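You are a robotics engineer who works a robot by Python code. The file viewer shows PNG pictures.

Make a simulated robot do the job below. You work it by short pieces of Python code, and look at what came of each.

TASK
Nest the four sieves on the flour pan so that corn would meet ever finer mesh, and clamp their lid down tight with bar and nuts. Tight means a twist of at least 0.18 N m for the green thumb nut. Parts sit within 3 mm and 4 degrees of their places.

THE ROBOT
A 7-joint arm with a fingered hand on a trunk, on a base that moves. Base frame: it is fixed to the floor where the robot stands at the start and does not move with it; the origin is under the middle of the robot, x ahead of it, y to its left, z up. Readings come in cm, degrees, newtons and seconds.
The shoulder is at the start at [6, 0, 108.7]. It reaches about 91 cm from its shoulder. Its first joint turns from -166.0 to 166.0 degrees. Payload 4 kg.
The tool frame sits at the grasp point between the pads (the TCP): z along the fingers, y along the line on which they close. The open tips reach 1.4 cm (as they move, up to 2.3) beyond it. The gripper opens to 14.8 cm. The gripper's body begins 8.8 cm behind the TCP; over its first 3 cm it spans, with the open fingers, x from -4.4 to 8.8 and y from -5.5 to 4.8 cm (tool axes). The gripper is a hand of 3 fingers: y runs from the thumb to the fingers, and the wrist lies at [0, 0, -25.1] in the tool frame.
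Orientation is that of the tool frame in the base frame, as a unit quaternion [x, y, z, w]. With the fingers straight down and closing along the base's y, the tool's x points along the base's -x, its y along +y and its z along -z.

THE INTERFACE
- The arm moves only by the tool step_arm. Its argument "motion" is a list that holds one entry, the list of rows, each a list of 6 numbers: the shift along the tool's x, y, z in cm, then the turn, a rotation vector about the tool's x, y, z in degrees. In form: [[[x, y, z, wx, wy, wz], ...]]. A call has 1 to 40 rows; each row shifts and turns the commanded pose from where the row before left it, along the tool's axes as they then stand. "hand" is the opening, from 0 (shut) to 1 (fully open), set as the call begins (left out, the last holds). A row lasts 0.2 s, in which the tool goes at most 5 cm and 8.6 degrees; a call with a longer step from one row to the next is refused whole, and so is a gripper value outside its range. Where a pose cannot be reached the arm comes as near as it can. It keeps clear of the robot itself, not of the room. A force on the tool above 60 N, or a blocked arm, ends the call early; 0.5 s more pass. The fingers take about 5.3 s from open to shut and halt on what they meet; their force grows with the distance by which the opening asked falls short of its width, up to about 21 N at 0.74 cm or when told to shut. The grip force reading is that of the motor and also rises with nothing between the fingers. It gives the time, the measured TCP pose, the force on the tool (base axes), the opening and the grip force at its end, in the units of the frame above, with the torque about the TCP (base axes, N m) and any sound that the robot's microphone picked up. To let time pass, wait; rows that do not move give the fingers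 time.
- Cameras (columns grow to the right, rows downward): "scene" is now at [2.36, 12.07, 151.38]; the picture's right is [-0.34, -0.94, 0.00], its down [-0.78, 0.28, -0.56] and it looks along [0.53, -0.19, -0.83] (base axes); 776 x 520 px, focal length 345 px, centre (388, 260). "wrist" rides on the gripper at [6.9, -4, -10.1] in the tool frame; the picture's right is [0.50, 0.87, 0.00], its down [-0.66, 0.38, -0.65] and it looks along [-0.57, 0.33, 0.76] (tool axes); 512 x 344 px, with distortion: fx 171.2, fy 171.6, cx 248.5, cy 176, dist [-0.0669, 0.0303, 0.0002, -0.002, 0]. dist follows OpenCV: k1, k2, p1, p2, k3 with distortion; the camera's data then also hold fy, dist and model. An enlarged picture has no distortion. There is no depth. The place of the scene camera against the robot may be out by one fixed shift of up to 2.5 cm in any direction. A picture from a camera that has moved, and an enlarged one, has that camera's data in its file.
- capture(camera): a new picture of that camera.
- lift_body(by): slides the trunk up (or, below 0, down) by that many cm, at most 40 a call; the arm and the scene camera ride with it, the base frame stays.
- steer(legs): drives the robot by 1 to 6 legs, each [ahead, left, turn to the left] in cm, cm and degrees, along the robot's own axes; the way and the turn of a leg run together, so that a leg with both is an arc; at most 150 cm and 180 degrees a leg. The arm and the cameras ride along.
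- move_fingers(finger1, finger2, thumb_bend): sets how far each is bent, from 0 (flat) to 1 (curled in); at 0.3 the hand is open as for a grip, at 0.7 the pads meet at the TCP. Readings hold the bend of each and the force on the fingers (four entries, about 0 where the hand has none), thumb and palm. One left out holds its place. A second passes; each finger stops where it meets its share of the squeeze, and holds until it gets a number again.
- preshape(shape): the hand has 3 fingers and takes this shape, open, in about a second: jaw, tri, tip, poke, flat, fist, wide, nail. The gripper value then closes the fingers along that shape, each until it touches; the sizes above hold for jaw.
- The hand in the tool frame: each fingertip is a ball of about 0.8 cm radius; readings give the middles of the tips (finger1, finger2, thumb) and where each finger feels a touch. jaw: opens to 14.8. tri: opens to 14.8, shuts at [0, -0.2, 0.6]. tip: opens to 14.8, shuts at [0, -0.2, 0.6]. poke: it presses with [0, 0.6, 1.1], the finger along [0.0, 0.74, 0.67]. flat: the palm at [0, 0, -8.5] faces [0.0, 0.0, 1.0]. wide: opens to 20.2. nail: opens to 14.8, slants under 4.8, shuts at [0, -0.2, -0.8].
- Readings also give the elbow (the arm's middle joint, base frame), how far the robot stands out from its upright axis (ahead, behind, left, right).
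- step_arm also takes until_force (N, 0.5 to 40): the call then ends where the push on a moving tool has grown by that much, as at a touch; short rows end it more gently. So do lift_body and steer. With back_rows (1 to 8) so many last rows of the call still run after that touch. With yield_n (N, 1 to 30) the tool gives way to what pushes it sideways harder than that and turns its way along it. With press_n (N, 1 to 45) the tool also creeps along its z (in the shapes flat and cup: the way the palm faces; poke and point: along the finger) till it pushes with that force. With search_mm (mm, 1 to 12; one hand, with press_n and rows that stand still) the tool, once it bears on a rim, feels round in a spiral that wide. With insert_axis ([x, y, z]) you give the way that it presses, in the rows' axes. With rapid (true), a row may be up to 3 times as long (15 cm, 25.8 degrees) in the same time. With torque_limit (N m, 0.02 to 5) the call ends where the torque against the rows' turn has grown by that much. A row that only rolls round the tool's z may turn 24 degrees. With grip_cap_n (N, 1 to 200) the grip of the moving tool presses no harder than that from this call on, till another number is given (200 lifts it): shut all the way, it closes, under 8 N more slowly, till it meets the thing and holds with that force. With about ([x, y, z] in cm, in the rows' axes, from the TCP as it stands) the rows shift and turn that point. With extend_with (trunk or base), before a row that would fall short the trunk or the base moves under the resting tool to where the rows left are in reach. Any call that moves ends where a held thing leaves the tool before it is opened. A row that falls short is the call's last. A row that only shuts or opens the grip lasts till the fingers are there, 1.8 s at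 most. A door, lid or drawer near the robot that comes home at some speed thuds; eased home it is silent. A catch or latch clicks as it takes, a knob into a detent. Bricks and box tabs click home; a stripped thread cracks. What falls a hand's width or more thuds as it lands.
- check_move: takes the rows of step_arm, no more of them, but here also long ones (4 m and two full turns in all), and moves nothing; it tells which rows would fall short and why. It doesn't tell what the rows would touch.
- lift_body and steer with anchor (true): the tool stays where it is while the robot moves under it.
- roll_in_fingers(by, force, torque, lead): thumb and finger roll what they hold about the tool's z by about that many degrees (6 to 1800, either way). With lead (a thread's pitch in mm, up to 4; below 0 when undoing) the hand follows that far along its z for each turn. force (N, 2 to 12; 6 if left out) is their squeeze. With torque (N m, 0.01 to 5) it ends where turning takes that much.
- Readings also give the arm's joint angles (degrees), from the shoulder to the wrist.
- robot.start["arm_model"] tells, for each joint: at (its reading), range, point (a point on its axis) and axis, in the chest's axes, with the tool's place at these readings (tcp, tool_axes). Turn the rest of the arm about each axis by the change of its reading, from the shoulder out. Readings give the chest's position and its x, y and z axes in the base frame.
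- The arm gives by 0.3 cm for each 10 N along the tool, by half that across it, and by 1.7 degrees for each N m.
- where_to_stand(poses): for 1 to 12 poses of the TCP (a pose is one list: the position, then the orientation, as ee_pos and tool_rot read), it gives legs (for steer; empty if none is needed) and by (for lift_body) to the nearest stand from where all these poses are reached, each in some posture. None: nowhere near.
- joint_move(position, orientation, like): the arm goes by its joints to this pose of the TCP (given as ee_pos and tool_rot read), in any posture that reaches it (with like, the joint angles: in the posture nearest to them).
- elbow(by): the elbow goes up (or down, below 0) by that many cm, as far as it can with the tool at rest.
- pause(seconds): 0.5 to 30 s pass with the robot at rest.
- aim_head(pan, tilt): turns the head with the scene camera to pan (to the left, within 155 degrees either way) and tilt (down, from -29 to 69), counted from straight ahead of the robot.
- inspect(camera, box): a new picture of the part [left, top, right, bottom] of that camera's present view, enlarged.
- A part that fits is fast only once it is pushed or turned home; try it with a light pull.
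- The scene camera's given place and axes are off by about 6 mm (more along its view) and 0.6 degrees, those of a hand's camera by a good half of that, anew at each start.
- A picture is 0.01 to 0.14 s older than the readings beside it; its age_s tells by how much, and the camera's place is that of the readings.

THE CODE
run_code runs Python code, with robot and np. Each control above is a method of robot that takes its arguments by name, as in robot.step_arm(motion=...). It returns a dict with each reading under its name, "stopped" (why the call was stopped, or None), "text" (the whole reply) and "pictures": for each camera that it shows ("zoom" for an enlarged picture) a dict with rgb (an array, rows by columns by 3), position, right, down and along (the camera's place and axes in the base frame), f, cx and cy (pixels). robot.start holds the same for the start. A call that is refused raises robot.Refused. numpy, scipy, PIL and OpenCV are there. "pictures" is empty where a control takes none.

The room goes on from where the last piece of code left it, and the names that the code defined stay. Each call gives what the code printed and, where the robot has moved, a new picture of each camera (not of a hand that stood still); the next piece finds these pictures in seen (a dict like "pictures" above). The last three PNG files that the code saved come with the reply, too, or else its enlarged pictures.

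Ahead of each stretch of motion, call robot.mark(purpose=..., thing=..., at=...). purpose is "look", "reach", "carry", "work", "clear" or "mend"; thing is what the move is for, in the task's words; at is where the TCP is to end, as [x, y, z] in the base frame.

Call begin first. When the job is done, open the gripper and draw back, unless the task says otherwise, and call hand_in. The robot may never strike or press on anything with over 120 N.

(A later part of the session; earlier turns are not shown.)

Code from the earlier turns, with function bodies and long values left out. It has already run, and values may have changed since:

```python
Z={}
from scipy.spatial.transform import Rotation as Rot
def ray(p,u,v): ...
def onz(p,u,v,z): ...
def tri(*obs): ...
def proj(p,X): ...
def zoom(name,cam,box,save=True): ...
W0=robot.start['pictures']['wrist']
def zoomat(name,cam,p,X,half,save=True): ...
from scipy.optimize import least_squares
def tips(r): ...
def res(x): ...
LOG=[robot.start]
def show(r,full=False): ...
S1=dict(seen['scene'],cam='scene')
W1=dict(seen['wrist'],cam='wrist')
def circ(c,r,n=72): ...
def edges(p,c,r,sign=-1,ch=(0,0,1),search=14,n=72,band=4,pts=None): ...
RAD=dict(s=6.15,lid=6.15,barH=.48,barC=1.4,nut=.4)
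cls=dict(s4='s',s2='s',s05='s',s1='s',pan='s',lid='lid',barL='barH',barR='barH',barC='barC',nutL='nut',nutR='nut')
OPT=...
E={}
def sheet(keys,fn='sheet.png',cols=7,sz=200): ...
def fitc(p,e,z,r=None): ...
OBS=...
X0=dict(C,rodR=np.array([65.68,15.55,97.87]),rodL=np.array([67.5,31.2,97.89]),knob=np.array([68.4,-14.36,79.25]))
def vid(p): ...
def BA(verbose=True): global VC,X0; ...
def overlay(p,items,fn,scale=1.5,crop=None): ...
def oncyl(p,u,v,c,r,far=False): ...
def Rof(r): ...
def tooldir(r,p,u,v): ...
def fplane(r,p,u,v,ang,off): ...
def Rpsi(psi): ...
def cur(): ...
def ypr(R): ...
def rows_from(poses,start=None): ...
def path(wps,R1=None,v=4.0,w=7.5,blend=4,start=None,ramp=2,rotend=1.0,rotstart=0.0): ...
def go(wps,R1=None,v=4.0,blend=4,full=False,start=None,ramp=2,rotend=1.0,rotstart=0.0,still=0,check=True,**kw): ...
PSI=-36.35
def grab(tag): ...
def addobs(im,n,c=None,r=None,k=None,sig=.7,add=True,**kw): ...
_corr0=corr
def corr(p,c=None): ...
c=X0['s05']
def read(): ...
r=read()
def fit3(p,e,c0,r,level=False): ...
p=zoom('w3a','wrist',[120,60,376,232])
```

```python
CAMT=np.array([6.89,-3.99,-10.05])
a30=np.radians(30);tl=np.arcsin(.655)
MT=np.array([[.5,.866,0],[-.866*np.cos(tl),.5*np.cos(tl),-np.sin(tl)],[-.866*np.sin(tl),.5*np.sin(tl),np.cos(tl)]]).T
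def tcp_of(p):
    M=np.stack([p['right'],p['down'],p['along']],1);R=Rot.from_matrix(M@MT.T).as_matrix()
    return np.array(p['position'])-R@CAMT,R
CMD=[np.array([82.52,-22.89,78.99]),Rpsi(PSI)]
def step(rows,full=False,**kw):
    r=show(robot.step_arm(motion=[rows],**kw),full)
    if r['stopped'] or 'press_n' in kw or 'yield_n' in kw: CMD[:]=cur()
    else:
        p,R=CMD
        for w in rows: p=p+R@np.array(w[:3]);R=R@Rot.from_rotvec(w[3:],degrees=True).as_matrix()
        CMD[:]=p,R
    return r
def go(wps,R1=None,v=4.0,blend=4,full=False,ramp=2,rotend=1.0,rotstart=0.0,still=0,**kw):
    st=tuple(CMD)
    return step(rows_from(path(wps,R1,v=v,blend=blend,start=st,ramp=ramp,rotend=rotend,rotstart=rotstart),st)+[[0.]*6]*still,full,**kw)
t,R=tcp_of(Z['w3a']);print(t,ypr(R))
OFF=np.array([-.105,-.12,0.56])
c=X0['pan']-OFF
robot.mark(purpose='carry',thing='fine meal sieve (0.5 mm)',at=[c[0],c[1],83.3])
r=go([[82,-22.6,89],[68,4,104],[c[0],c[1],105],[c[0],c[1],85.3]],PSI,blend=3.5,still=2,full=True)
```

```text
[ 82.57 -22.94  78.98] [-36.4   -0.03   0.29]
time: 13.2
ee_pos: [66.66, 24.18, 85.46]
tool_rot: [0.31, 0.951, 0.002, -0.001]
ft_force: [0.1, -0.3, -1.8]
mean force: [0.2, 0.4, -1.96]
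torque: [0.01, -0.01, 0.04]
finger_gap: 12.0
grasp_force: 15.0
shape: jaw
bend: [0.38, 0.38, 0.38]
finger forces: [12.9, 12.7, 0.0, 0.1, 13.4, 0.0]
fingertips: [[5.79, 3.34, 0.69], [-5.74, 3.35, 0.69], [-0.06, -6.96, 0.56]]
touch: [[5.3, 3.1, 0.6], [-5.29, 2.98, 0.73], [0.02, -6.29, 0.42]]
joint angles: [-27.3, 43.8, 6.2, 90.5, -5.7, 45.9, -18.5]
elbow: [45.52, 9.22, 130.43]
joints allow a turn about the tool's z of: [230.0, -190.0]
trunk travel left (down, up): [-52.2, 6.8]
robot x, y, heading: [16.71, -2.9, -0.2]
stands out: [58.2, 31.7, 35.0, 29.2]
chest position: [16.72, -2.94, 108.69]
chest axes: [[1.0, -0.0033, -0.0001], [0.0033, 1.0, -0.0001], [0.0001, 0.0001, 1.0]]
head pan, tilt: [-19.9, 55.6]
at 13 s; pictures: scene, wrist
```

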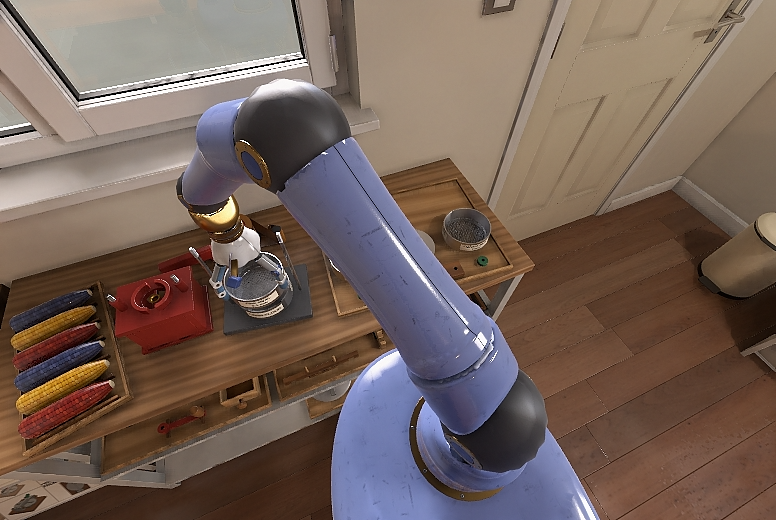

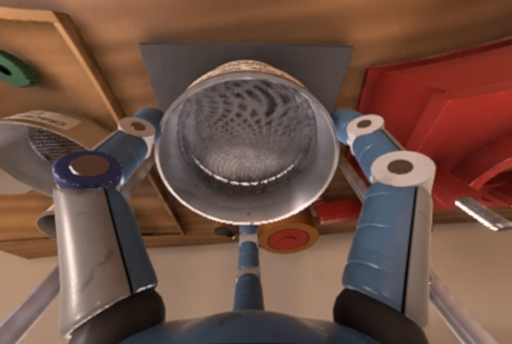

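```python
grab('4')
p=zoom('w4a','wrist',[120,30,376,232]);q=zoom('s4a','scene',[200,245,320,325])
t,R=tcp_of(p);print(t,ypr(R),CMD[0],tcp_of(Z['W4'])[0],ypr(Rof(r)))
cls['h']='s'
addobs('w4a','h',c=t+OFF,add=False);addobs('s4a','h',c=t+OFF,add=False);addobs('s4a','pan',add=False,search=2)
print(fit3(p,E['w4a','h'],t+OFF,6.2,True))
overlay(q,[(circ(X0['pan'],6.22),'red'),(circ(t+OFF,6.22),'lime'),(circ(t+OFF-[0,0,3.7],6.22),'lime'),(circ(t+OFF-[0,0,4.5],5.85),'cyan')],'a.png',2)
overlay(p,[(circ(X0['pan'],6.2),'red'),(circ(X0['pan'],6.0),'red'),(circ(t+OFF,6.2),'lime')],'b.png',2.5)
```

```text
[66.69 24.12 85.44] [-35.99   0.19   0.25] [67.05 24.   85.3 ] [66.69 24.12 85.44] [-36.11   0.04   0.25]
w4a h [66.58 24.02 86.  ] r 6.232 md 0.006 n 67 diff [-0.    0.02  0.  ]
s4a h [66.64 24.04 86.  ] r 6.25 md 0.006 n 55 diff [0.06 0.04 0.  ]
s4a pan [66.93 23.88 80.15] r 6.242 md 0.007 n 59 diff [-0.01  0.    0.  ]
(array([66.54, 24.02, 86.05]), array([0., 0.]), 0.0056)
at 13 s; pictures: s4a.png, a.png, b.png
```

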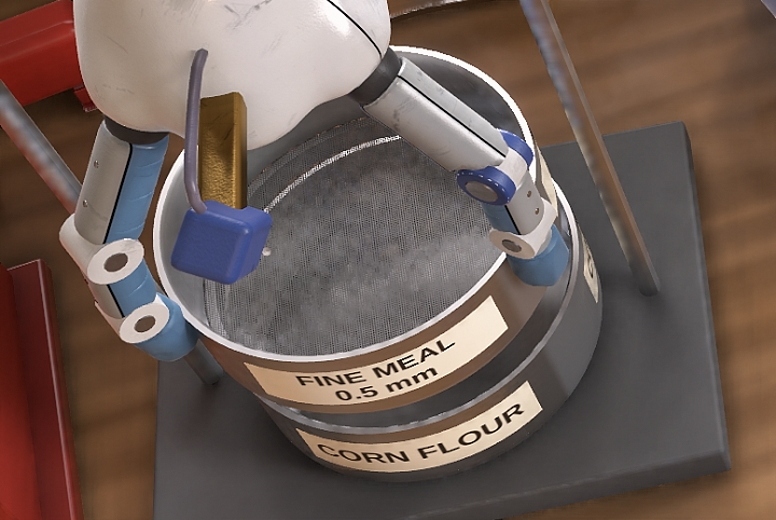

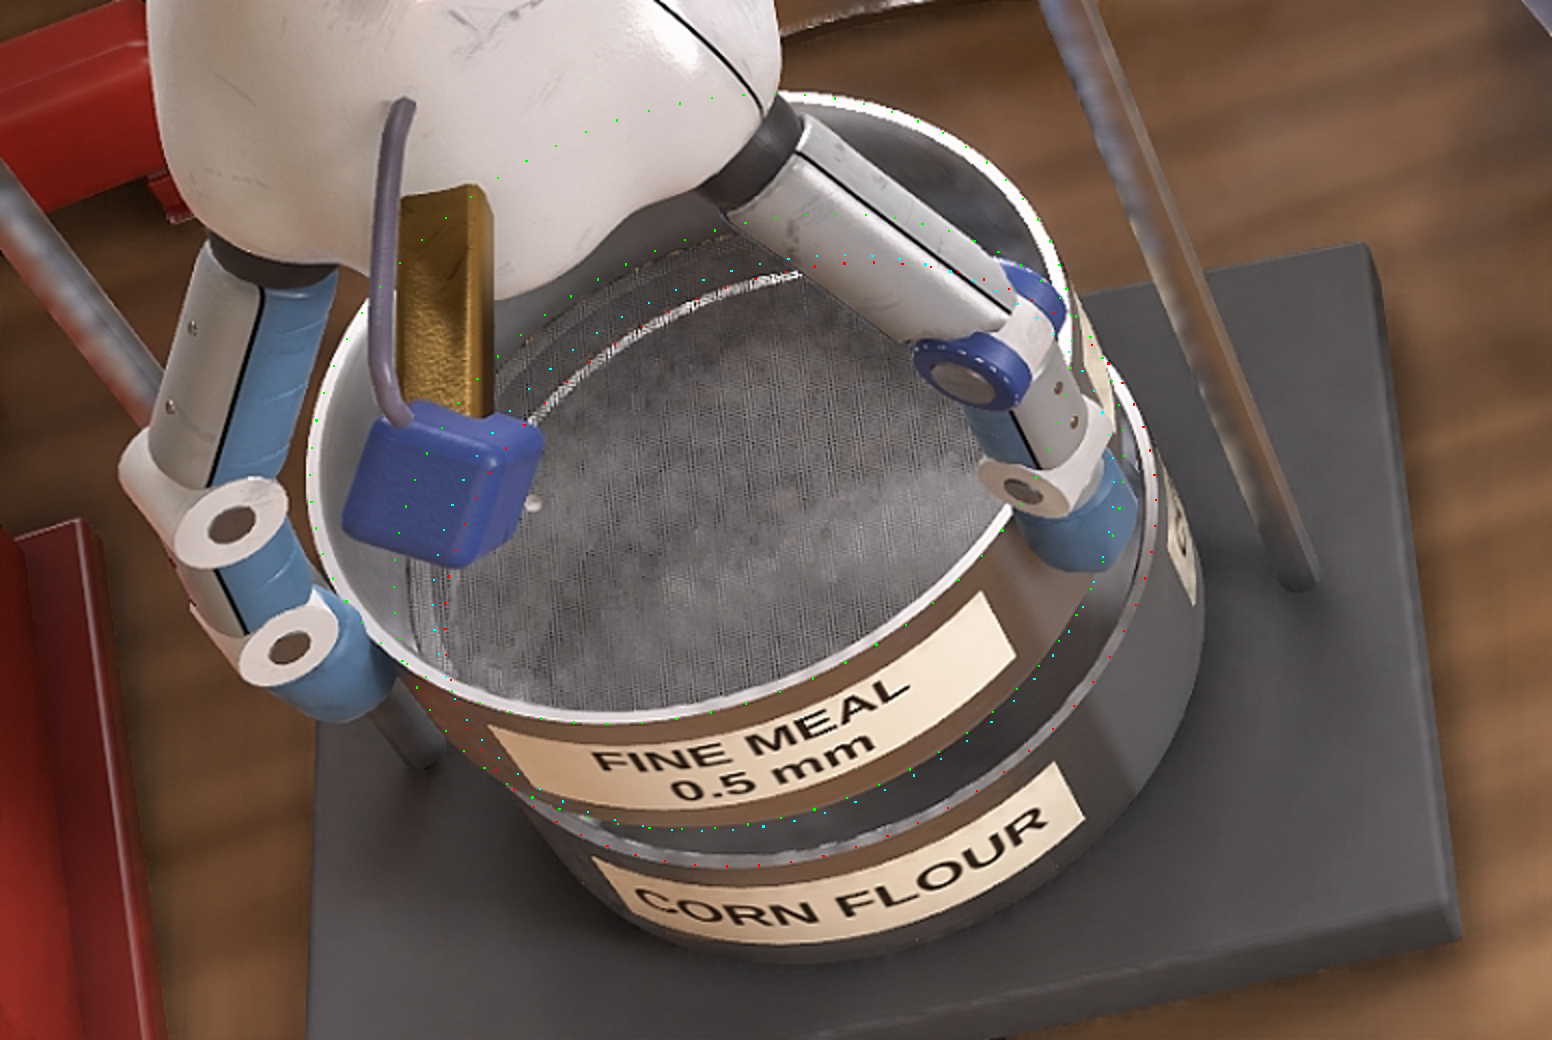

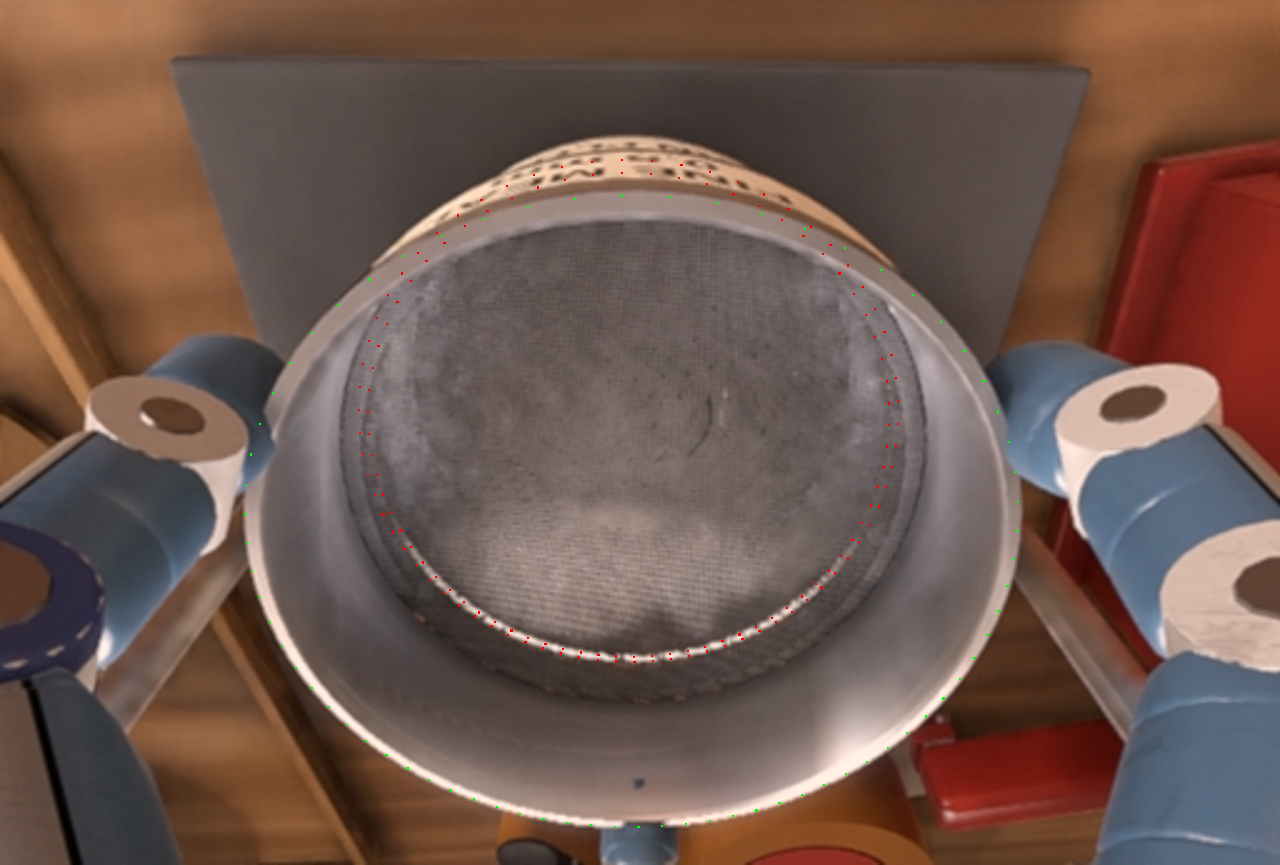

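```python
def rebase():
    t,R=tcp_of(seen['wrist']);t2,R2=cur()
    CMD[:]=t,Rot.from_matrix([R,R2]).mean().as_matrix();return t
t=rebase()
r=go([t+[.31,-.15,-.9]],PSI,v=1)
r=go([CMD[0]+[0,0,-1.6]],v=.3,ramp=0,until_force=4,full=True)
```

```text
t 14.3 pos [67.06, 23.94, 84.55] rot [0.314, 0.95, 0.002, -0.002] F [-1.0, 0.1, -1.5] T [-0.02, 0.02, -0.01] gap 12.0 gf 14.9 ff [12.9, 12.7, 0.0, 0.0, 13.5, 0.0] stop None
time: 15.8
ee_pos: [67.15, 23.97, 83.09]
tool_rot: [0.314, 0.95, 0.002, -0.001]
ft_force: [-0.8, 0.5, 2.6]
torque: [0.02, -0.06, 0.02]
finger_gap: 12.0
grasp_force: 15.2
shape: jaw
bend: [0.38, 0.38, 0.38]
finger forces: [12.6, 11.7, 0.1, 0.0, 13.8, 0.1]
fingertips: [[5.79, 3.34, 0.69], [-5.78, 3.29, 0.71], [-0.06, -6.96, 0.56]]
touch: [[5.28, 3.1, 0.59], [-5.36, 2.99, 0.72], [0.0, -6.4, 0.4]]
joint angles: [-27.1, 46.8, 5.8, 89.8, -5.9, 43.5, -18.3]
elbow: [46.81, 9.63, 129.18]
joints allow a turn about the tool's z of: [230.0, -190.0]
trunk travel left (down, up): [-52.2, 6.8]
robot x, y, heading: [16.71, -2.9, -0.2]
stands out: [58.6, 31.7, 34.9, 29.2]
chest position: [16.7, -2.95, 108.7]
chest axes: [[1.0, -0.0033, 0.0001], [0.0033, 1.0, -0.0001], [-0.0001, 0.0001, 1.0]]
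head pan, tilt: [-19.9, 55.6]
at 16 s; pictures: scene, wrist
```

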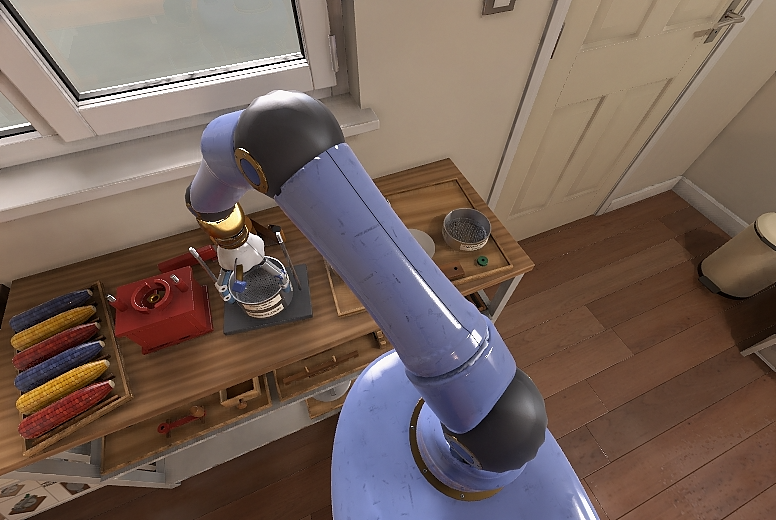

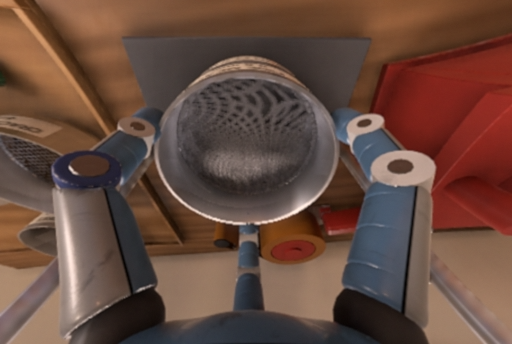

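```python
def held(tag,off=None,sbox=None,k='s',R_=6.2):
    grab(tag);off=OFF if off is None else off
    p=zoom('w'+tag,'wrist',[120,45,376,232],False);t,R=tcp_of(p)
    q=zoomat('s'+tag,'scene',corr(Z['S'+tag]),t+off-[0,0,2],60)
    print('tcp',t,ypr(R))
    addobs('w'+tag,'h',c=t+off,add=False,k=k);c,_,md=fit3(p,E['w'+tag,'h'],t+off,6.22,True);print('wrist fit',c,md,'off',c-t)
    addobs('s'+tag,'h',c=c,add=False,k=k)
    return c,t
held('5');
```

```text
tcp [67.11 23.82 83.19] [-36.52   0.05   0.26]
w5 h [66.99 23.72 83.75] r 6.248 md 0.008 n 68 diff [-0.02  0.02  0.  ]
wrist fit [66.96 23.72 83.79] 0.0079 off [-0.16 -0.1   0.6 ]
s5 h [66.96 23.82 83.79] r 6.242 md 0.004 n 54 diff [0.01 0.09 0.  ]
at 16 s; pictures: s5.png
```

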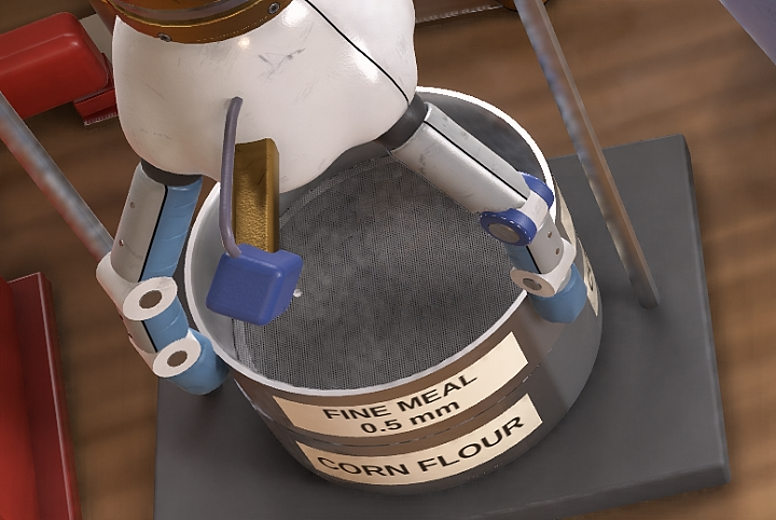

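```python
print(Z['s5']['position'],Z['s4a']['position'],Z['s2a']['position'],S1['position'],Z['s5']['along'].tolist(),S1['along'].tolist())
def rebase():
    t,R=tcp_of(seen['wrist']);t2,R2=cur()
    CMD[:]=(t+t2)/2,Rot.from_matrix([R,R2]).mean().as_matrix();return CMD[0].copy()
t=rebase()
robot.mark(purpose='clear',thing='fine meal sieve (0.5 mm)',at=[t[0],t[1],102])
step([[0.]*6],hand=1.0)
c=X0['s1']
robot.mark(purpose='reach',thing='coarse meal sieve (1 mm)',at=[c[0],c[1],79])
r=go([[t[0],t[1],103],[67,5,102],[c[0],c[1],89],[c[0],c[1],82.5]],PSI,blend=3.5,still=1)
```

```text
[ 19.04   9.14 151.41] [ 19.07   9.15 151.4 ] [ 19.08   9.13 151.38] [ 19.05   9.11 151.38] [0.5301, -0.1944, -0.8253] [0.5303, -0.1943, -0.8252]
t 17.2 pos [67.13, 24.05, 83.02] rot [0.314, 0.95, 0.002, -0.002] F [0.0, 0.0, 0.3] T [0.04, -0.01, 0.01] gap 14.75 gf 0.0 ff [0.0, 0.0, 0.0, 0.0, 0.1, 0.0] stop None
t 22.5 pos [68.26, -29.95, 82.46] rot [0.313, 0.95, 0.0, -0.001] F [0.7, 0.1, 0.7] T [-0.01, -0.02, -0.03] gap 14.76 gf 0.2 ff [0.0, 0.0, 0.1, 0.0, 0.1, 0.0] stop None
at 22 s; pictures: scene, wrist
```

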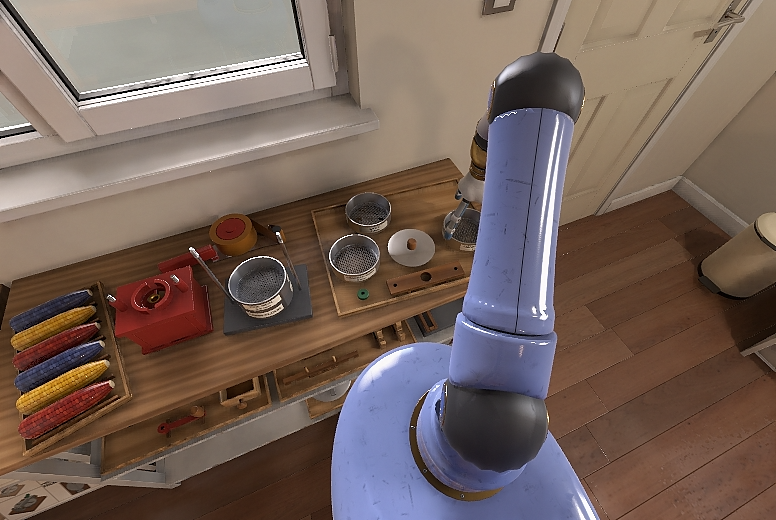

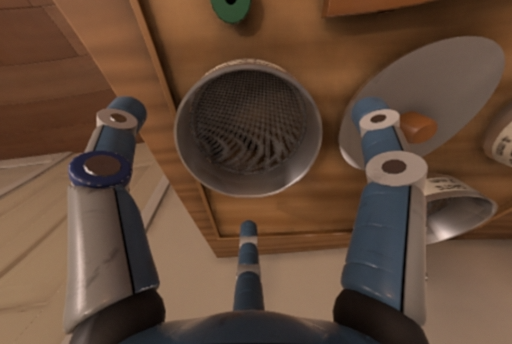

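```python
grab('6')
zoom('w6','wrist',[150,40,346,205],False);addobs('w6','s1')
q=zoomat('s6','scene',corr(Z['S6']),X0['pan']+[0,0,2],60);cls['top']='s'
TOP,_=addobs('s6','top',c=X0['pan']+[0,0,3.6],add=False)
t=rebase();c=X0['s1']
r=go([[c[0],c[1],79.0]],PSI,v=2)
r=step([[0.]*6],hand=0.0,grip_cap_n=15);print(r['fingertips'])
```

```text
w6 s1 [ 68.35 -29.98  79.54] r 6.225 md 0.007 n 71 diff [ 0.17 -0.09  0.  ]
s6 top [66.98 23.84 83.75] r 6.245 md 0.005 n 72 diff [ 0.04 -0.04  0.  ]
t 23.7 pos [68.19, -29.83, 79.07] rot [0.309, 0.951, -0.001, 0.003] F [0.1, 0.8, -0.6] T [-0.01, 0.04, 0.0] gap 14.76 gf 0.2 ff [0.0, 0.1, 0.0, 0.0, 0.0, 0.0] stop None
t 25.7 pos [68.2, -29.83, 79.04] rot [0.309, 0.951, -0.002, 0.003] F [-0.7, 0.4, 0.7] T [-0.03, -0.01, -0.01] gap 11.91 gf 14.5 ff [13.3, 13.1, 0.1, 0.0, 13.5, 0.1] stop None
[[5.72, 3.28, 0.62], [-5.8, 3.42, 0.5], [0.0, -6.77, 0.59]]
at 26 s; pictures: scene, wrist, s6.png
```

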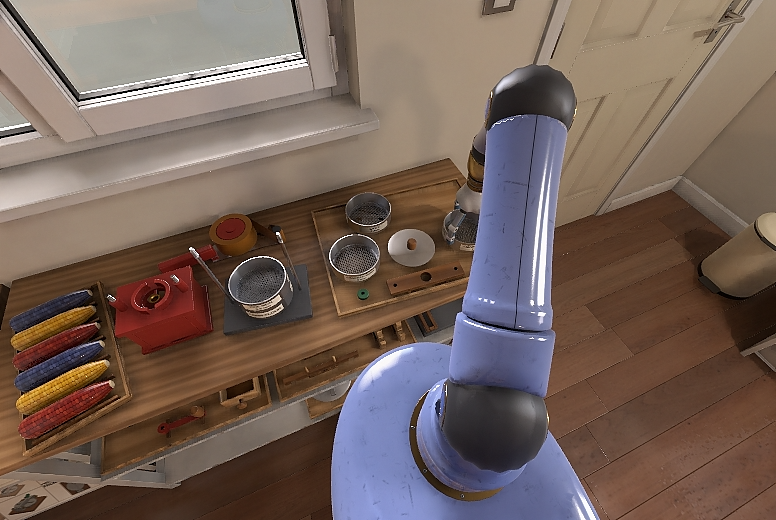

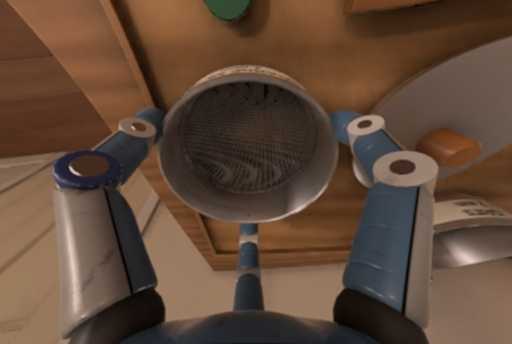

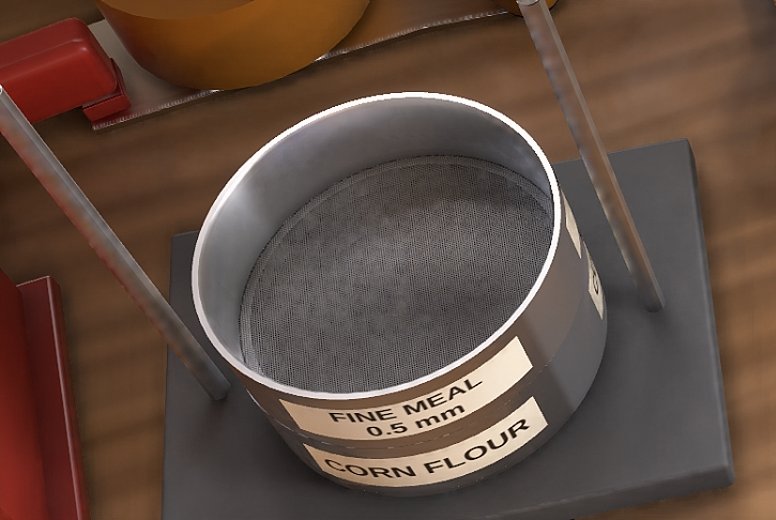

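```python
def rebase(gp=.8,gr=.45):
    t,R=tcp_of(seen['wrist']);t2,R2=cur();m=(t+t2)/2;Rm=Rot.from_matrix([R,R2]).mean().as_matrix()
    print('rebase d',m-CMD[0],ypr(Rm)-ypr(CMD[1]))
    CMD[:]=CMD[0]+gp*(m-CMD[0]),Rot.from_matrix([Rm,CMD[1]]).mean(weights=[gr,1-gr]).as_matrix();return CMD[0].copy()
def inhand(tag,off):
    grab(tag);p=zoom('w'+tag,'wrist',[120,45,376,232],False);t,R=tcp_of(p)
    addobs('w'+tag,'h',c=t+off,add=False);c,_,md=fit3(p,E['w'+tag,'h'],t+off,6.22,True);print('off',c-t,md);return c-t
OFF=inhand('7',np.array([0,0,.55]))
t=rebase();c=TOP-OFF
robot.mark(purpose='carry',thing='coarse meal sieve (1 mm)',at=[c[0],c[1],c[2]+3.6])
r=go([[t[0],t[1],89],[67,3,104],[c[0],c[1],105],[c[0],c[1],c[2]+5.4]],PSI,blend=3.5,still=2)
hc,ht=held('8');print(CMD[0])
```

```text
w7 h [ 68.07 -29.86  79.62] r 6.159 md 0.009 n 67 diff [-0.09 -0.07  0.  ]
off [-0.01 -0.08  0.46] 0.0101
rebase d [-0.01  0.08  0.05] [ 0.44 -0.22 -0.27]
t 31.0 pos [66.99, 23.99, 88.58] rot [0.31, 0.951, -0.001, 0.002] F [0.0, -0.4, -1.7] T [0.0, 0.01, 0.02] gap 11.89 gf 14.3 ff [12.9, 13.1, 0.1, 0.0, 13.9, 0.1] stop None
tcp [66.83 23.94 88.78] [-36.01  -0.22  -0.04]
w8 h [66.81 23.83 89.24] r 6.225 md 0.015 n 68 diff [-0.01 -0.03  0.  ]
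wrist fit [66.8  23.83 89.25] 0.0134 off [-0.03 -0.11  0.47]
s8 h [66.91 23.88 89.25] r 6.248 md 0.01 n 57 diff [0.1  0.05 0.  ]
[66.99 23.92 88.69]
at 31 s; pictures: scene, wrist, s8.png
```

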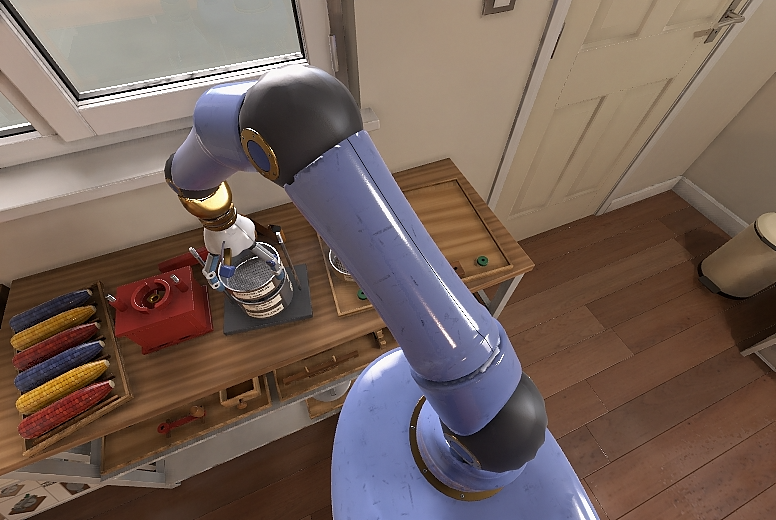

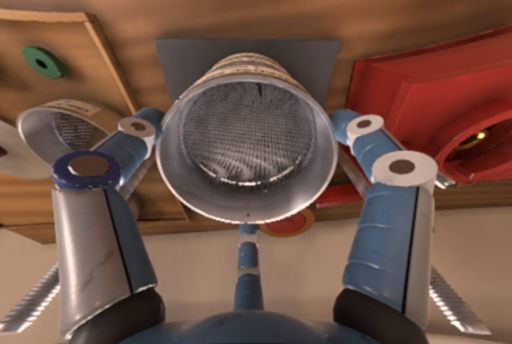

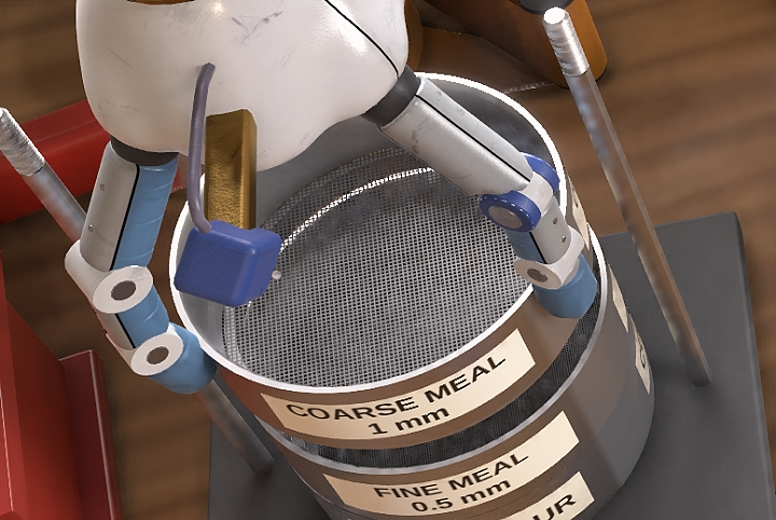

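```python
zoom('wnut8','wrist',[5,35,85,90])
r=go([CMD[0]+[.06,-.02,-2.1]],v=.4,ramp=0,until_force=4)
hc,ht=held('9');print(CMD[0])
```

```text
t 33.1 pos [66.94, 23.83, 86.86] rot [0.31, 0.951, 0.0, 0.003] F [-0.1, 1.5, -0.9] T [-0.04, -0.02, -0.05] gap 11.89 gf 15.0 ff [12.8, 12.9, 0.1, 0.0, 13.8, 0.0] stop stopped in row 6: the force on the tool changed by as much as was asked; the commanded pose now lies on the row's line, as far along as the tool got
tcp [66.96 23.87 86.8 ] [-36.04  -0.28  -0.12]
w9 h [66.93 23.74 87.26] r 6.234 md 0.011 n 67 diff [-0.01 -0.04  0.  ]
wrist fit [66.92 23.75 87.28] 0.0102 off [-0.04 -0.12  0.48]
s9 h [67.01 23.77 87.28] r 6.253 md 0.006 n 55 diff [0.09 0.03 0.  ]
[66.94 23.83 86.86]
at 33 s; pictures: scene, wrist, wnut8.png, s9.png
```

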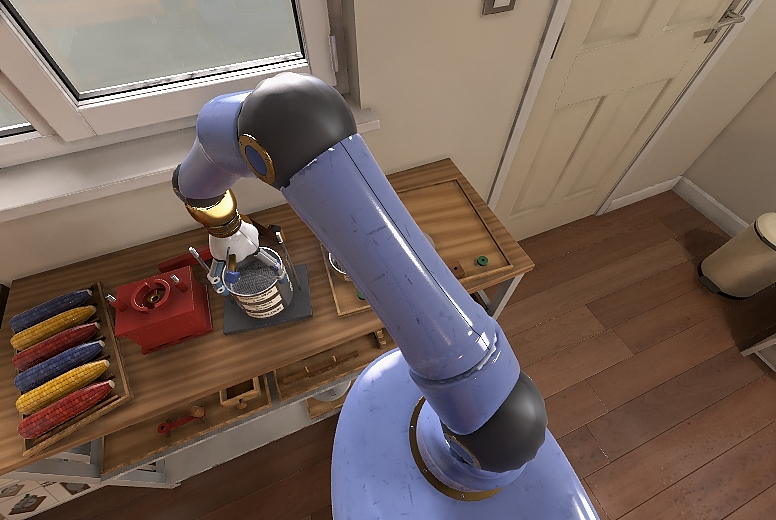

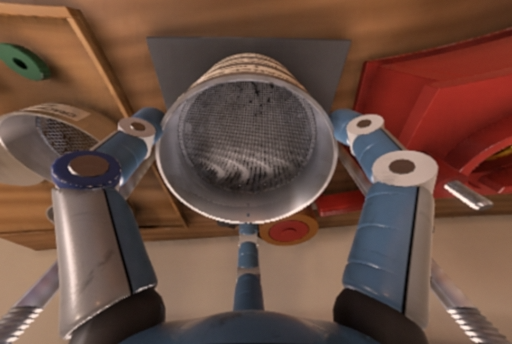

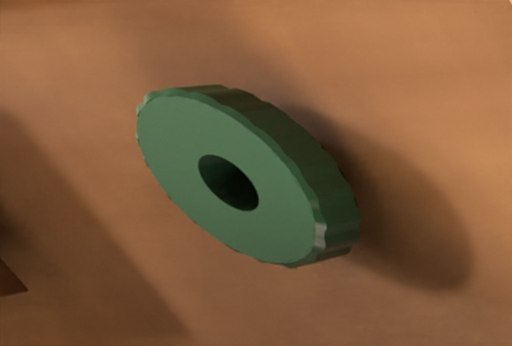

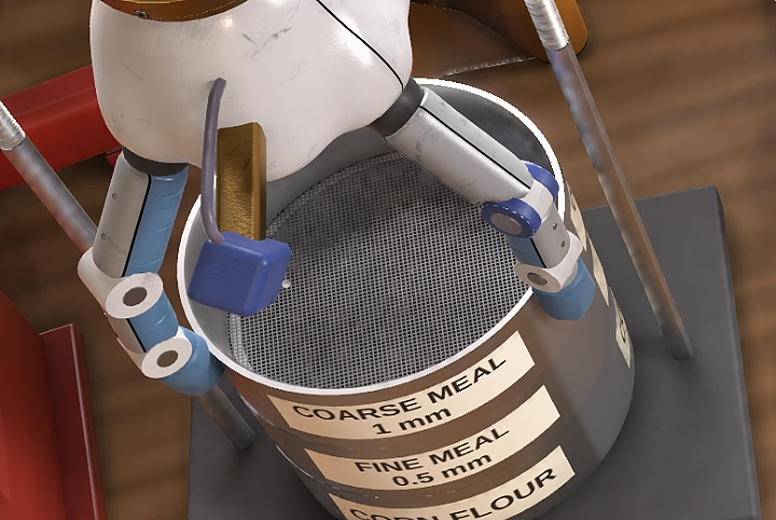

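```python
def step(rows,full=False,**kw):
    r=show(robot.step_arm(motion=[rows],**kw),full)
    p,R=CMD
    for w in rows: p=p+R@np.array(w[:3]);R=R@Rot.from_rotvec(w[3:],degrees=True).as_matrix()
    if r['stopped'] or 'press_n' in kw or 'yield_n' in kw:
        p,Rm=cur()
        if np.degrees(Rot.from_matrix(R.T@Rm).magnitude())>.8:R=Rm
    CMD[:]=p,R
    return r
t=rebase(.5)
robot.mark(purpose='clear',thing='coarse meal sieve (1 mm)',at=[t[0],t[1],102])
step([[0.]*6],hand=1.0)
c=X0['s2']
robot.mark(purpose='reach',thing='grits sieve (2 mm)',at=[c[0],c[1],79])
r=go([[t[0],t[1],103],[72,4,101],[c[0]-.3,c[1],87],[c[0],c[1],79]],PSI,blend=3.5,still=1)
if not r['stopped']:
    r=step([[0.]*6],hand=0.0,grip_cap_n=15);print(r['fingertips'])
```

```text
rebase d [ 0.01  0.02 -0.03] [ 0.03  0.02 -0.01]
t 34.4 pos [66.93, 23.71, 86.82] rot [0.31, 0.951, 0.0, 0.003] F [0.5, -0.2, 0.6] T [0.01, 0.02, -0.02] gap 14.79 gf 0.0 ff [0.0, 0.0, 0.0, 0.0, 0.0, 0.0] stop None
t 38.6 pos [82.81, -7.01, 78.85] rot [0.314, 0.95, 0.001, -0.001] F [0.7, -0.1, -0.3] T [0.0, 0.0, 0.0] gap 14.81 gf 0.0 ff [0.0, 0.0, 0.1, 0.1, 0.0, 0.0] stop None
t 40.4 pos [82.81, -6.99, 78.88] rot [0.314, 0.949, 0.001, -0.002] F [-0.7, 0.4, 0.1] T [-0.02, 0.05, 0.01] gap 12.17 gf 15.3 ff [13.2, 12.8, 0.0, 0.0, 12.6, 0.1] stop None
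[[5.64, 3.34, 0.76], [-5.89, 3.39, 0.66], [0.04, -6.83, 0.68]]
at 40 s; pictures: scene, wrist
```

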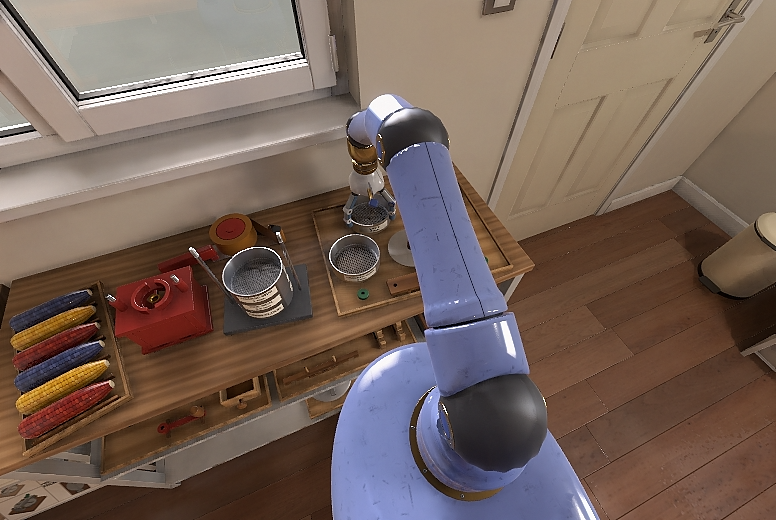

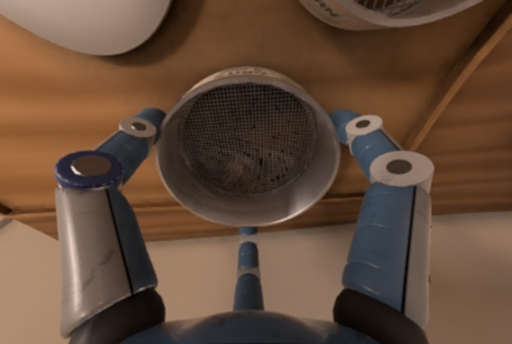

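```python
OFF=inhand('10',np.array([0,0,.6]))
q=zoomat('s10','scene',corr(Z['S10']),TOP+[0,0,2],60,False)
TOP,_=addobs('s10','top',c=TOP+[0,0,3.6],add=False)
t=rebase();c=TOP-OFF
robot.mark(purpose='carry',thing='grits sieve (2 mm)',at=[c[0],c[1],c[2]+3.6])
r=go([[t[0]-.3,t[1],89],[72,4,104],[c[0],c[1],105],[c[0],c[1],c[2]+5.4]],PSI,blend=3.5,still=2)
hc,ht=held('11');print(CMD[0])
```

```text
w10 h [82.99 -7.1  79.39] r 6.328 md 0.008 n 69 diff [ 0.17 -0.09  0.  ]
off [ 0.04 -0.07  0.76] 0.0073
s10 top [66.93 23.75 87.35] r 6.245 md 0.004 n 72 diff [-0.05 -0.08  0.  ]
rebase d [ 0.02  0.02 -0.17] [-0.2   0.2   0.14]
t 44.5 pos [66.93, 23.8, 92.14] rot [0.314, 0.949, -0.003, -0.001] F [0.4, 0.6, -1.8] T [-0.01, 0.05, 0.01] gap 12.06 gf 15.0 ff [14.0, 12.9, 0.0, 0.1, 12.5, 0.0] stop None
tcp [66.86 23.79 92.1 ] [-36.67   0.21  -0.19]
w11 h [66.9  23.73 92.86] r 6.232 md 0.01 n 70 diff [0.   0.01 0.  ]
wrist fit [66.89 23.73 92.88] 0.0089 off [ 0.03 -0.06  0.78]
s11 h [67.03 23.71 92.88] r 6.259 md 0.007 n 56 diff [ 0.14 -0.02  0.  ]
[66.89 23.83 91.99]
at 45 s; pictures: scene, wrist, s11.png
```

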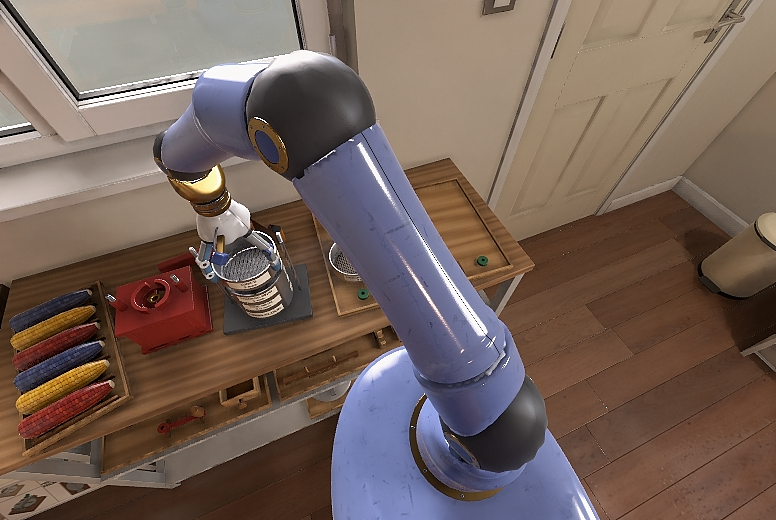

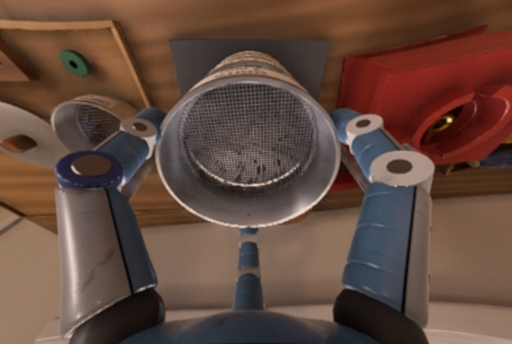

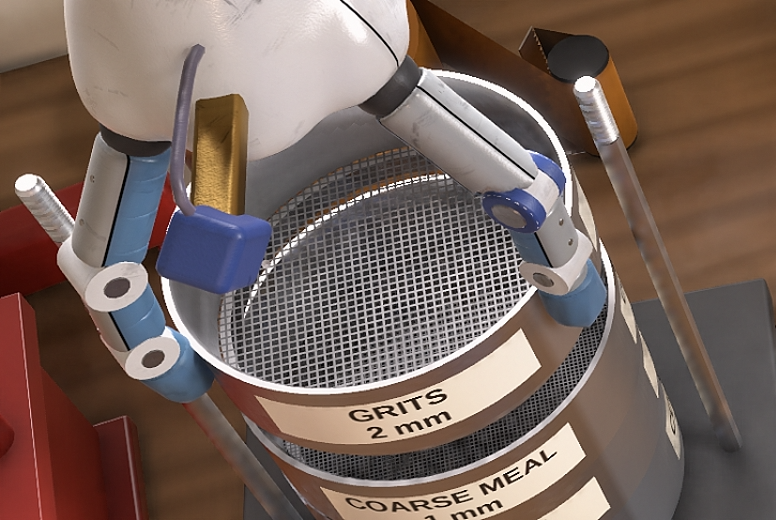

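```python
r=go([CMD[0]+[-.02,.1,-2.1]],v=.4,ramp=0,until_force=4)
hc,ht=held('12');print(CMD[0])
```

```text
t 46.5 pos [67.01, 24.1, 90.06] rot [0.314, 0.949, -0.002, -0.001] F [0.0, -0.4, -1.5] T [0.0, 0.02, 0.01] gap 12.06 gf 14.9 ff [13.6, 13.4, 0.1, 0.1, 12.8, 0.0] stop stopped in row 6: the force on the tool changed by as much as was asked; the commanded pose now lies on the row's line, as far along as the tool got
tcp [67.05 23.9  90.05] [-36.52   0.16  -0.09]
w12 h [67.12 23.85 90.81] r 6.241 md 0.012 n 69 diff [0.03 0.02 0.  ]
wrist fit [67.09 23.85 90.84] 0.0106 off [ 0.04 -0.05  0.79]
s12 h [67.18 23.86 90.84] r 6.26 md 0.005 n 57 diff [0.08 0.01 0.  ]
[67.01 24.1  90.06]
at 46 s; pictures: scene, wrist, s12.png
```

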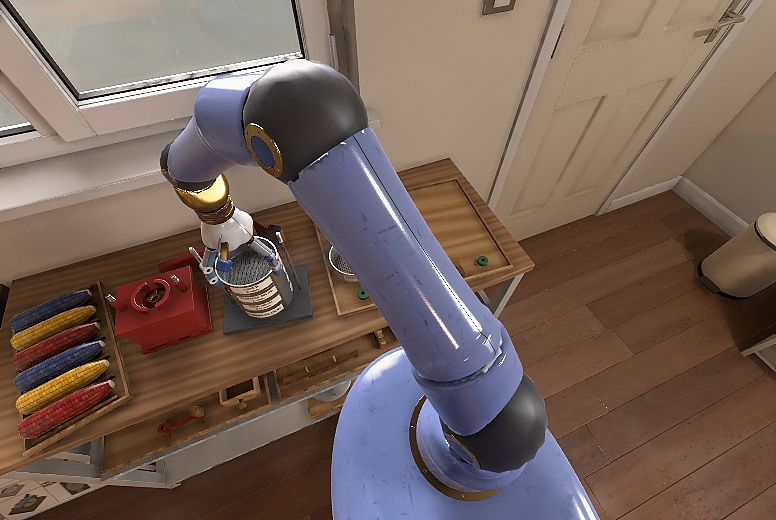

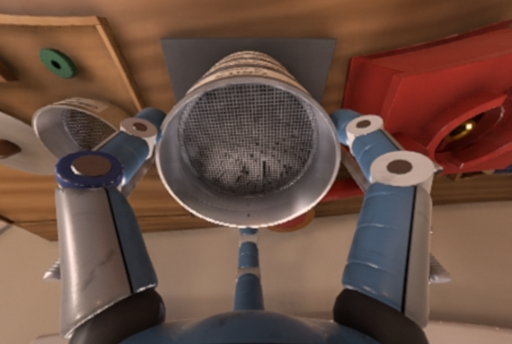

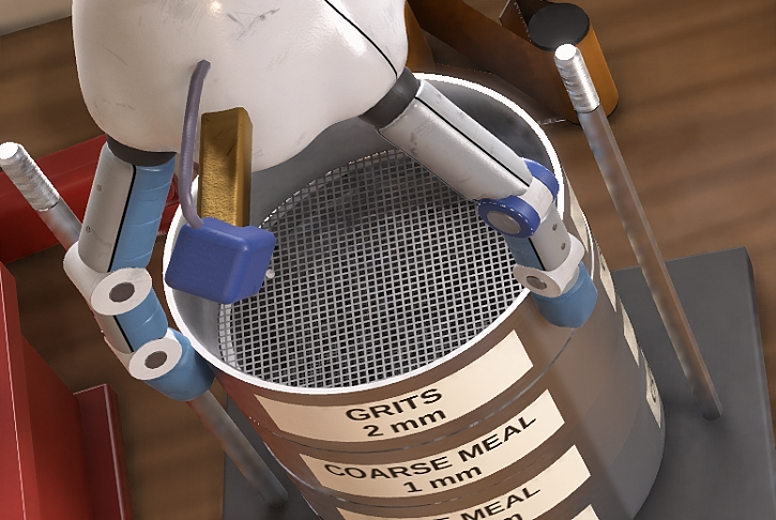

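```python
t=rebase(1)
robot.mark(purpose='clear',thing='grits sieve (2 mm)',at=[t[0],t[1],102])
step([[0.]*6],hand=1.0)
c=X0['s4']
robot.mark(purpose='reach',thing='cracked corn sieve (4 mm)',at=[c[0],c[1],79])
r=go([[t[0],t[1],102],[c[0],c[1],102],[c[0],c[1],79]],PSI,blend=3.5,still=1)
if not r['stopped']:
    r=step([[0.]*6],hand=0.0,grip_cap_n=15);print(r['fingertips'])
```

```text
rebase d [ 0.02 -0.1  -0.01] [-0.22  0.17 -0.13]
t 47.8 pos [67.01, 24.11, 90.03] rot [0.314, 0.949, -0.002, -0.001] F [1.0, -0.5, -0.2] T [0.0, 0.01, 0.0] gap 14.81 gf 0.0 ff [0.0, 0.0, 0.0, 0.0, 0.0, 0.1] stop None
t 51.5 pos [69.21, 1.09, 79.0] rot [0.314, 0.949, -0.002, -0.001] F [0.0, 0.2, -1.0] T [0.02, -0.02, 0.02] gap 14.81 gf 0.1 ff [0.0, 0.0, 0.1, 0.0, 0.0, 0.0] stop None
t 53.4 pos [69.21, 1.07, 79.01] rot [0.314, 0.949, -0.002, -0.001] F [0.1, -0.8, -0.4] T [-0.03, 0.01, 0.01] gap 11.94 gf 15.3 ff [12.6, 13.2, 0.0, 0.0, 13.4, 0.1] stop None
[[5.68, 3.27, 0.6], [-5.9, 3.46, 0.63], [-0.02, -6.81, 0.55]]
at 53 s; pictures: scene, wrist
```

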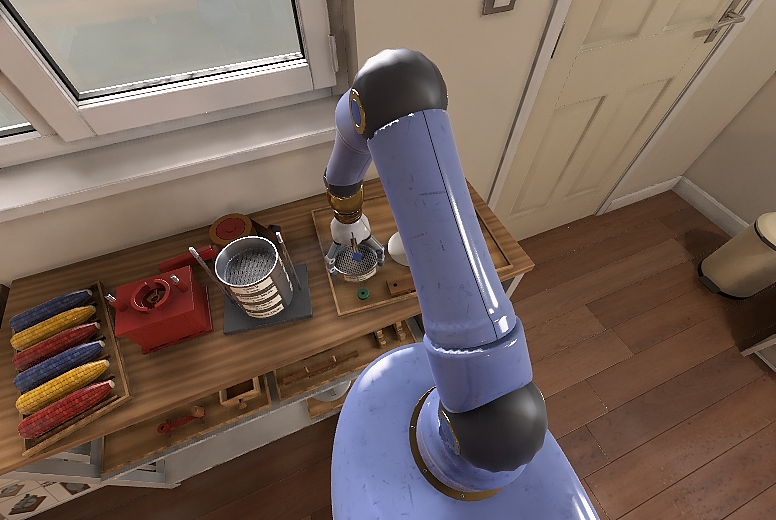

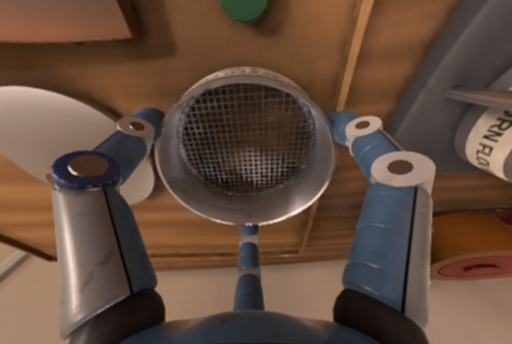

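```python
OFF=inhand('13',np.array([0.1,-.15,.55]))
q=zoomat('s13','scene',corr(Z['S13']),TOP+[0,0,2],60,True)
TOP,_=addobs('s13','top',c=TOP+[0,0,3.6],add=False)
t=rebase();c=TOP-OFF+[-.08,0,0]
robot.mark(purpose='carry',thing='cracked corn sieve (4 mm)',at=[c[0],c[1],c[2]+3.6])
r=go([[t[0],t[1]+.5,104],[c[0],c[1],104.5],[c[0],c[1],c[2]+5.4]],PSI,blend=3.5,still=2)
hc,ht=held('14');print(CMD[0])
```

```text
w13 h [69.28  0.88 79.63] r 6.229 md 0.01 n 67 diff [-0.04 -0.04  0.  ]
off [ 0.05 -0.19  0.56] 0.0089
s13 top [67.07 23.82 90.95] r 6.246 md 0.006 n 72 diff [0.14 0.06 0.  ]
rebase d [-0.11  0.12  0.04] [-0.27  0.17 -0.14]
t 57.1 pos [66.78, 23.68, 95.74] rot [0.31, 0.951, 0.0, 0.0] F [0.4, -0.1, -0.7] T [-0.01, 0.0, 0.02] gap 11.91 gf 15.3 ff [13.4, 13.4, 0.0, 0.0, 13.1, 0.0] stop None
tcp [66.92 23.7  95.83] [-36.11  -0.05   0.16]
w14 h [66.99 23.55 96.4 ] r 6.224 md 0.019 n 70 diff [0.02 0.04 0.  ]
wrist fit [66.98 23.55 96.4 ] 0.0194 off [ 0.07 -0.15  0.57]
s14 h [66.94 23.47 96.4 ] r 6.245 md 0.009 n 48 diff [-0.04 -0.08  0.  ]
[66.94 24.   95.78]
at 57 s; pictures: scene, wrist, s13.png, s14.png
```

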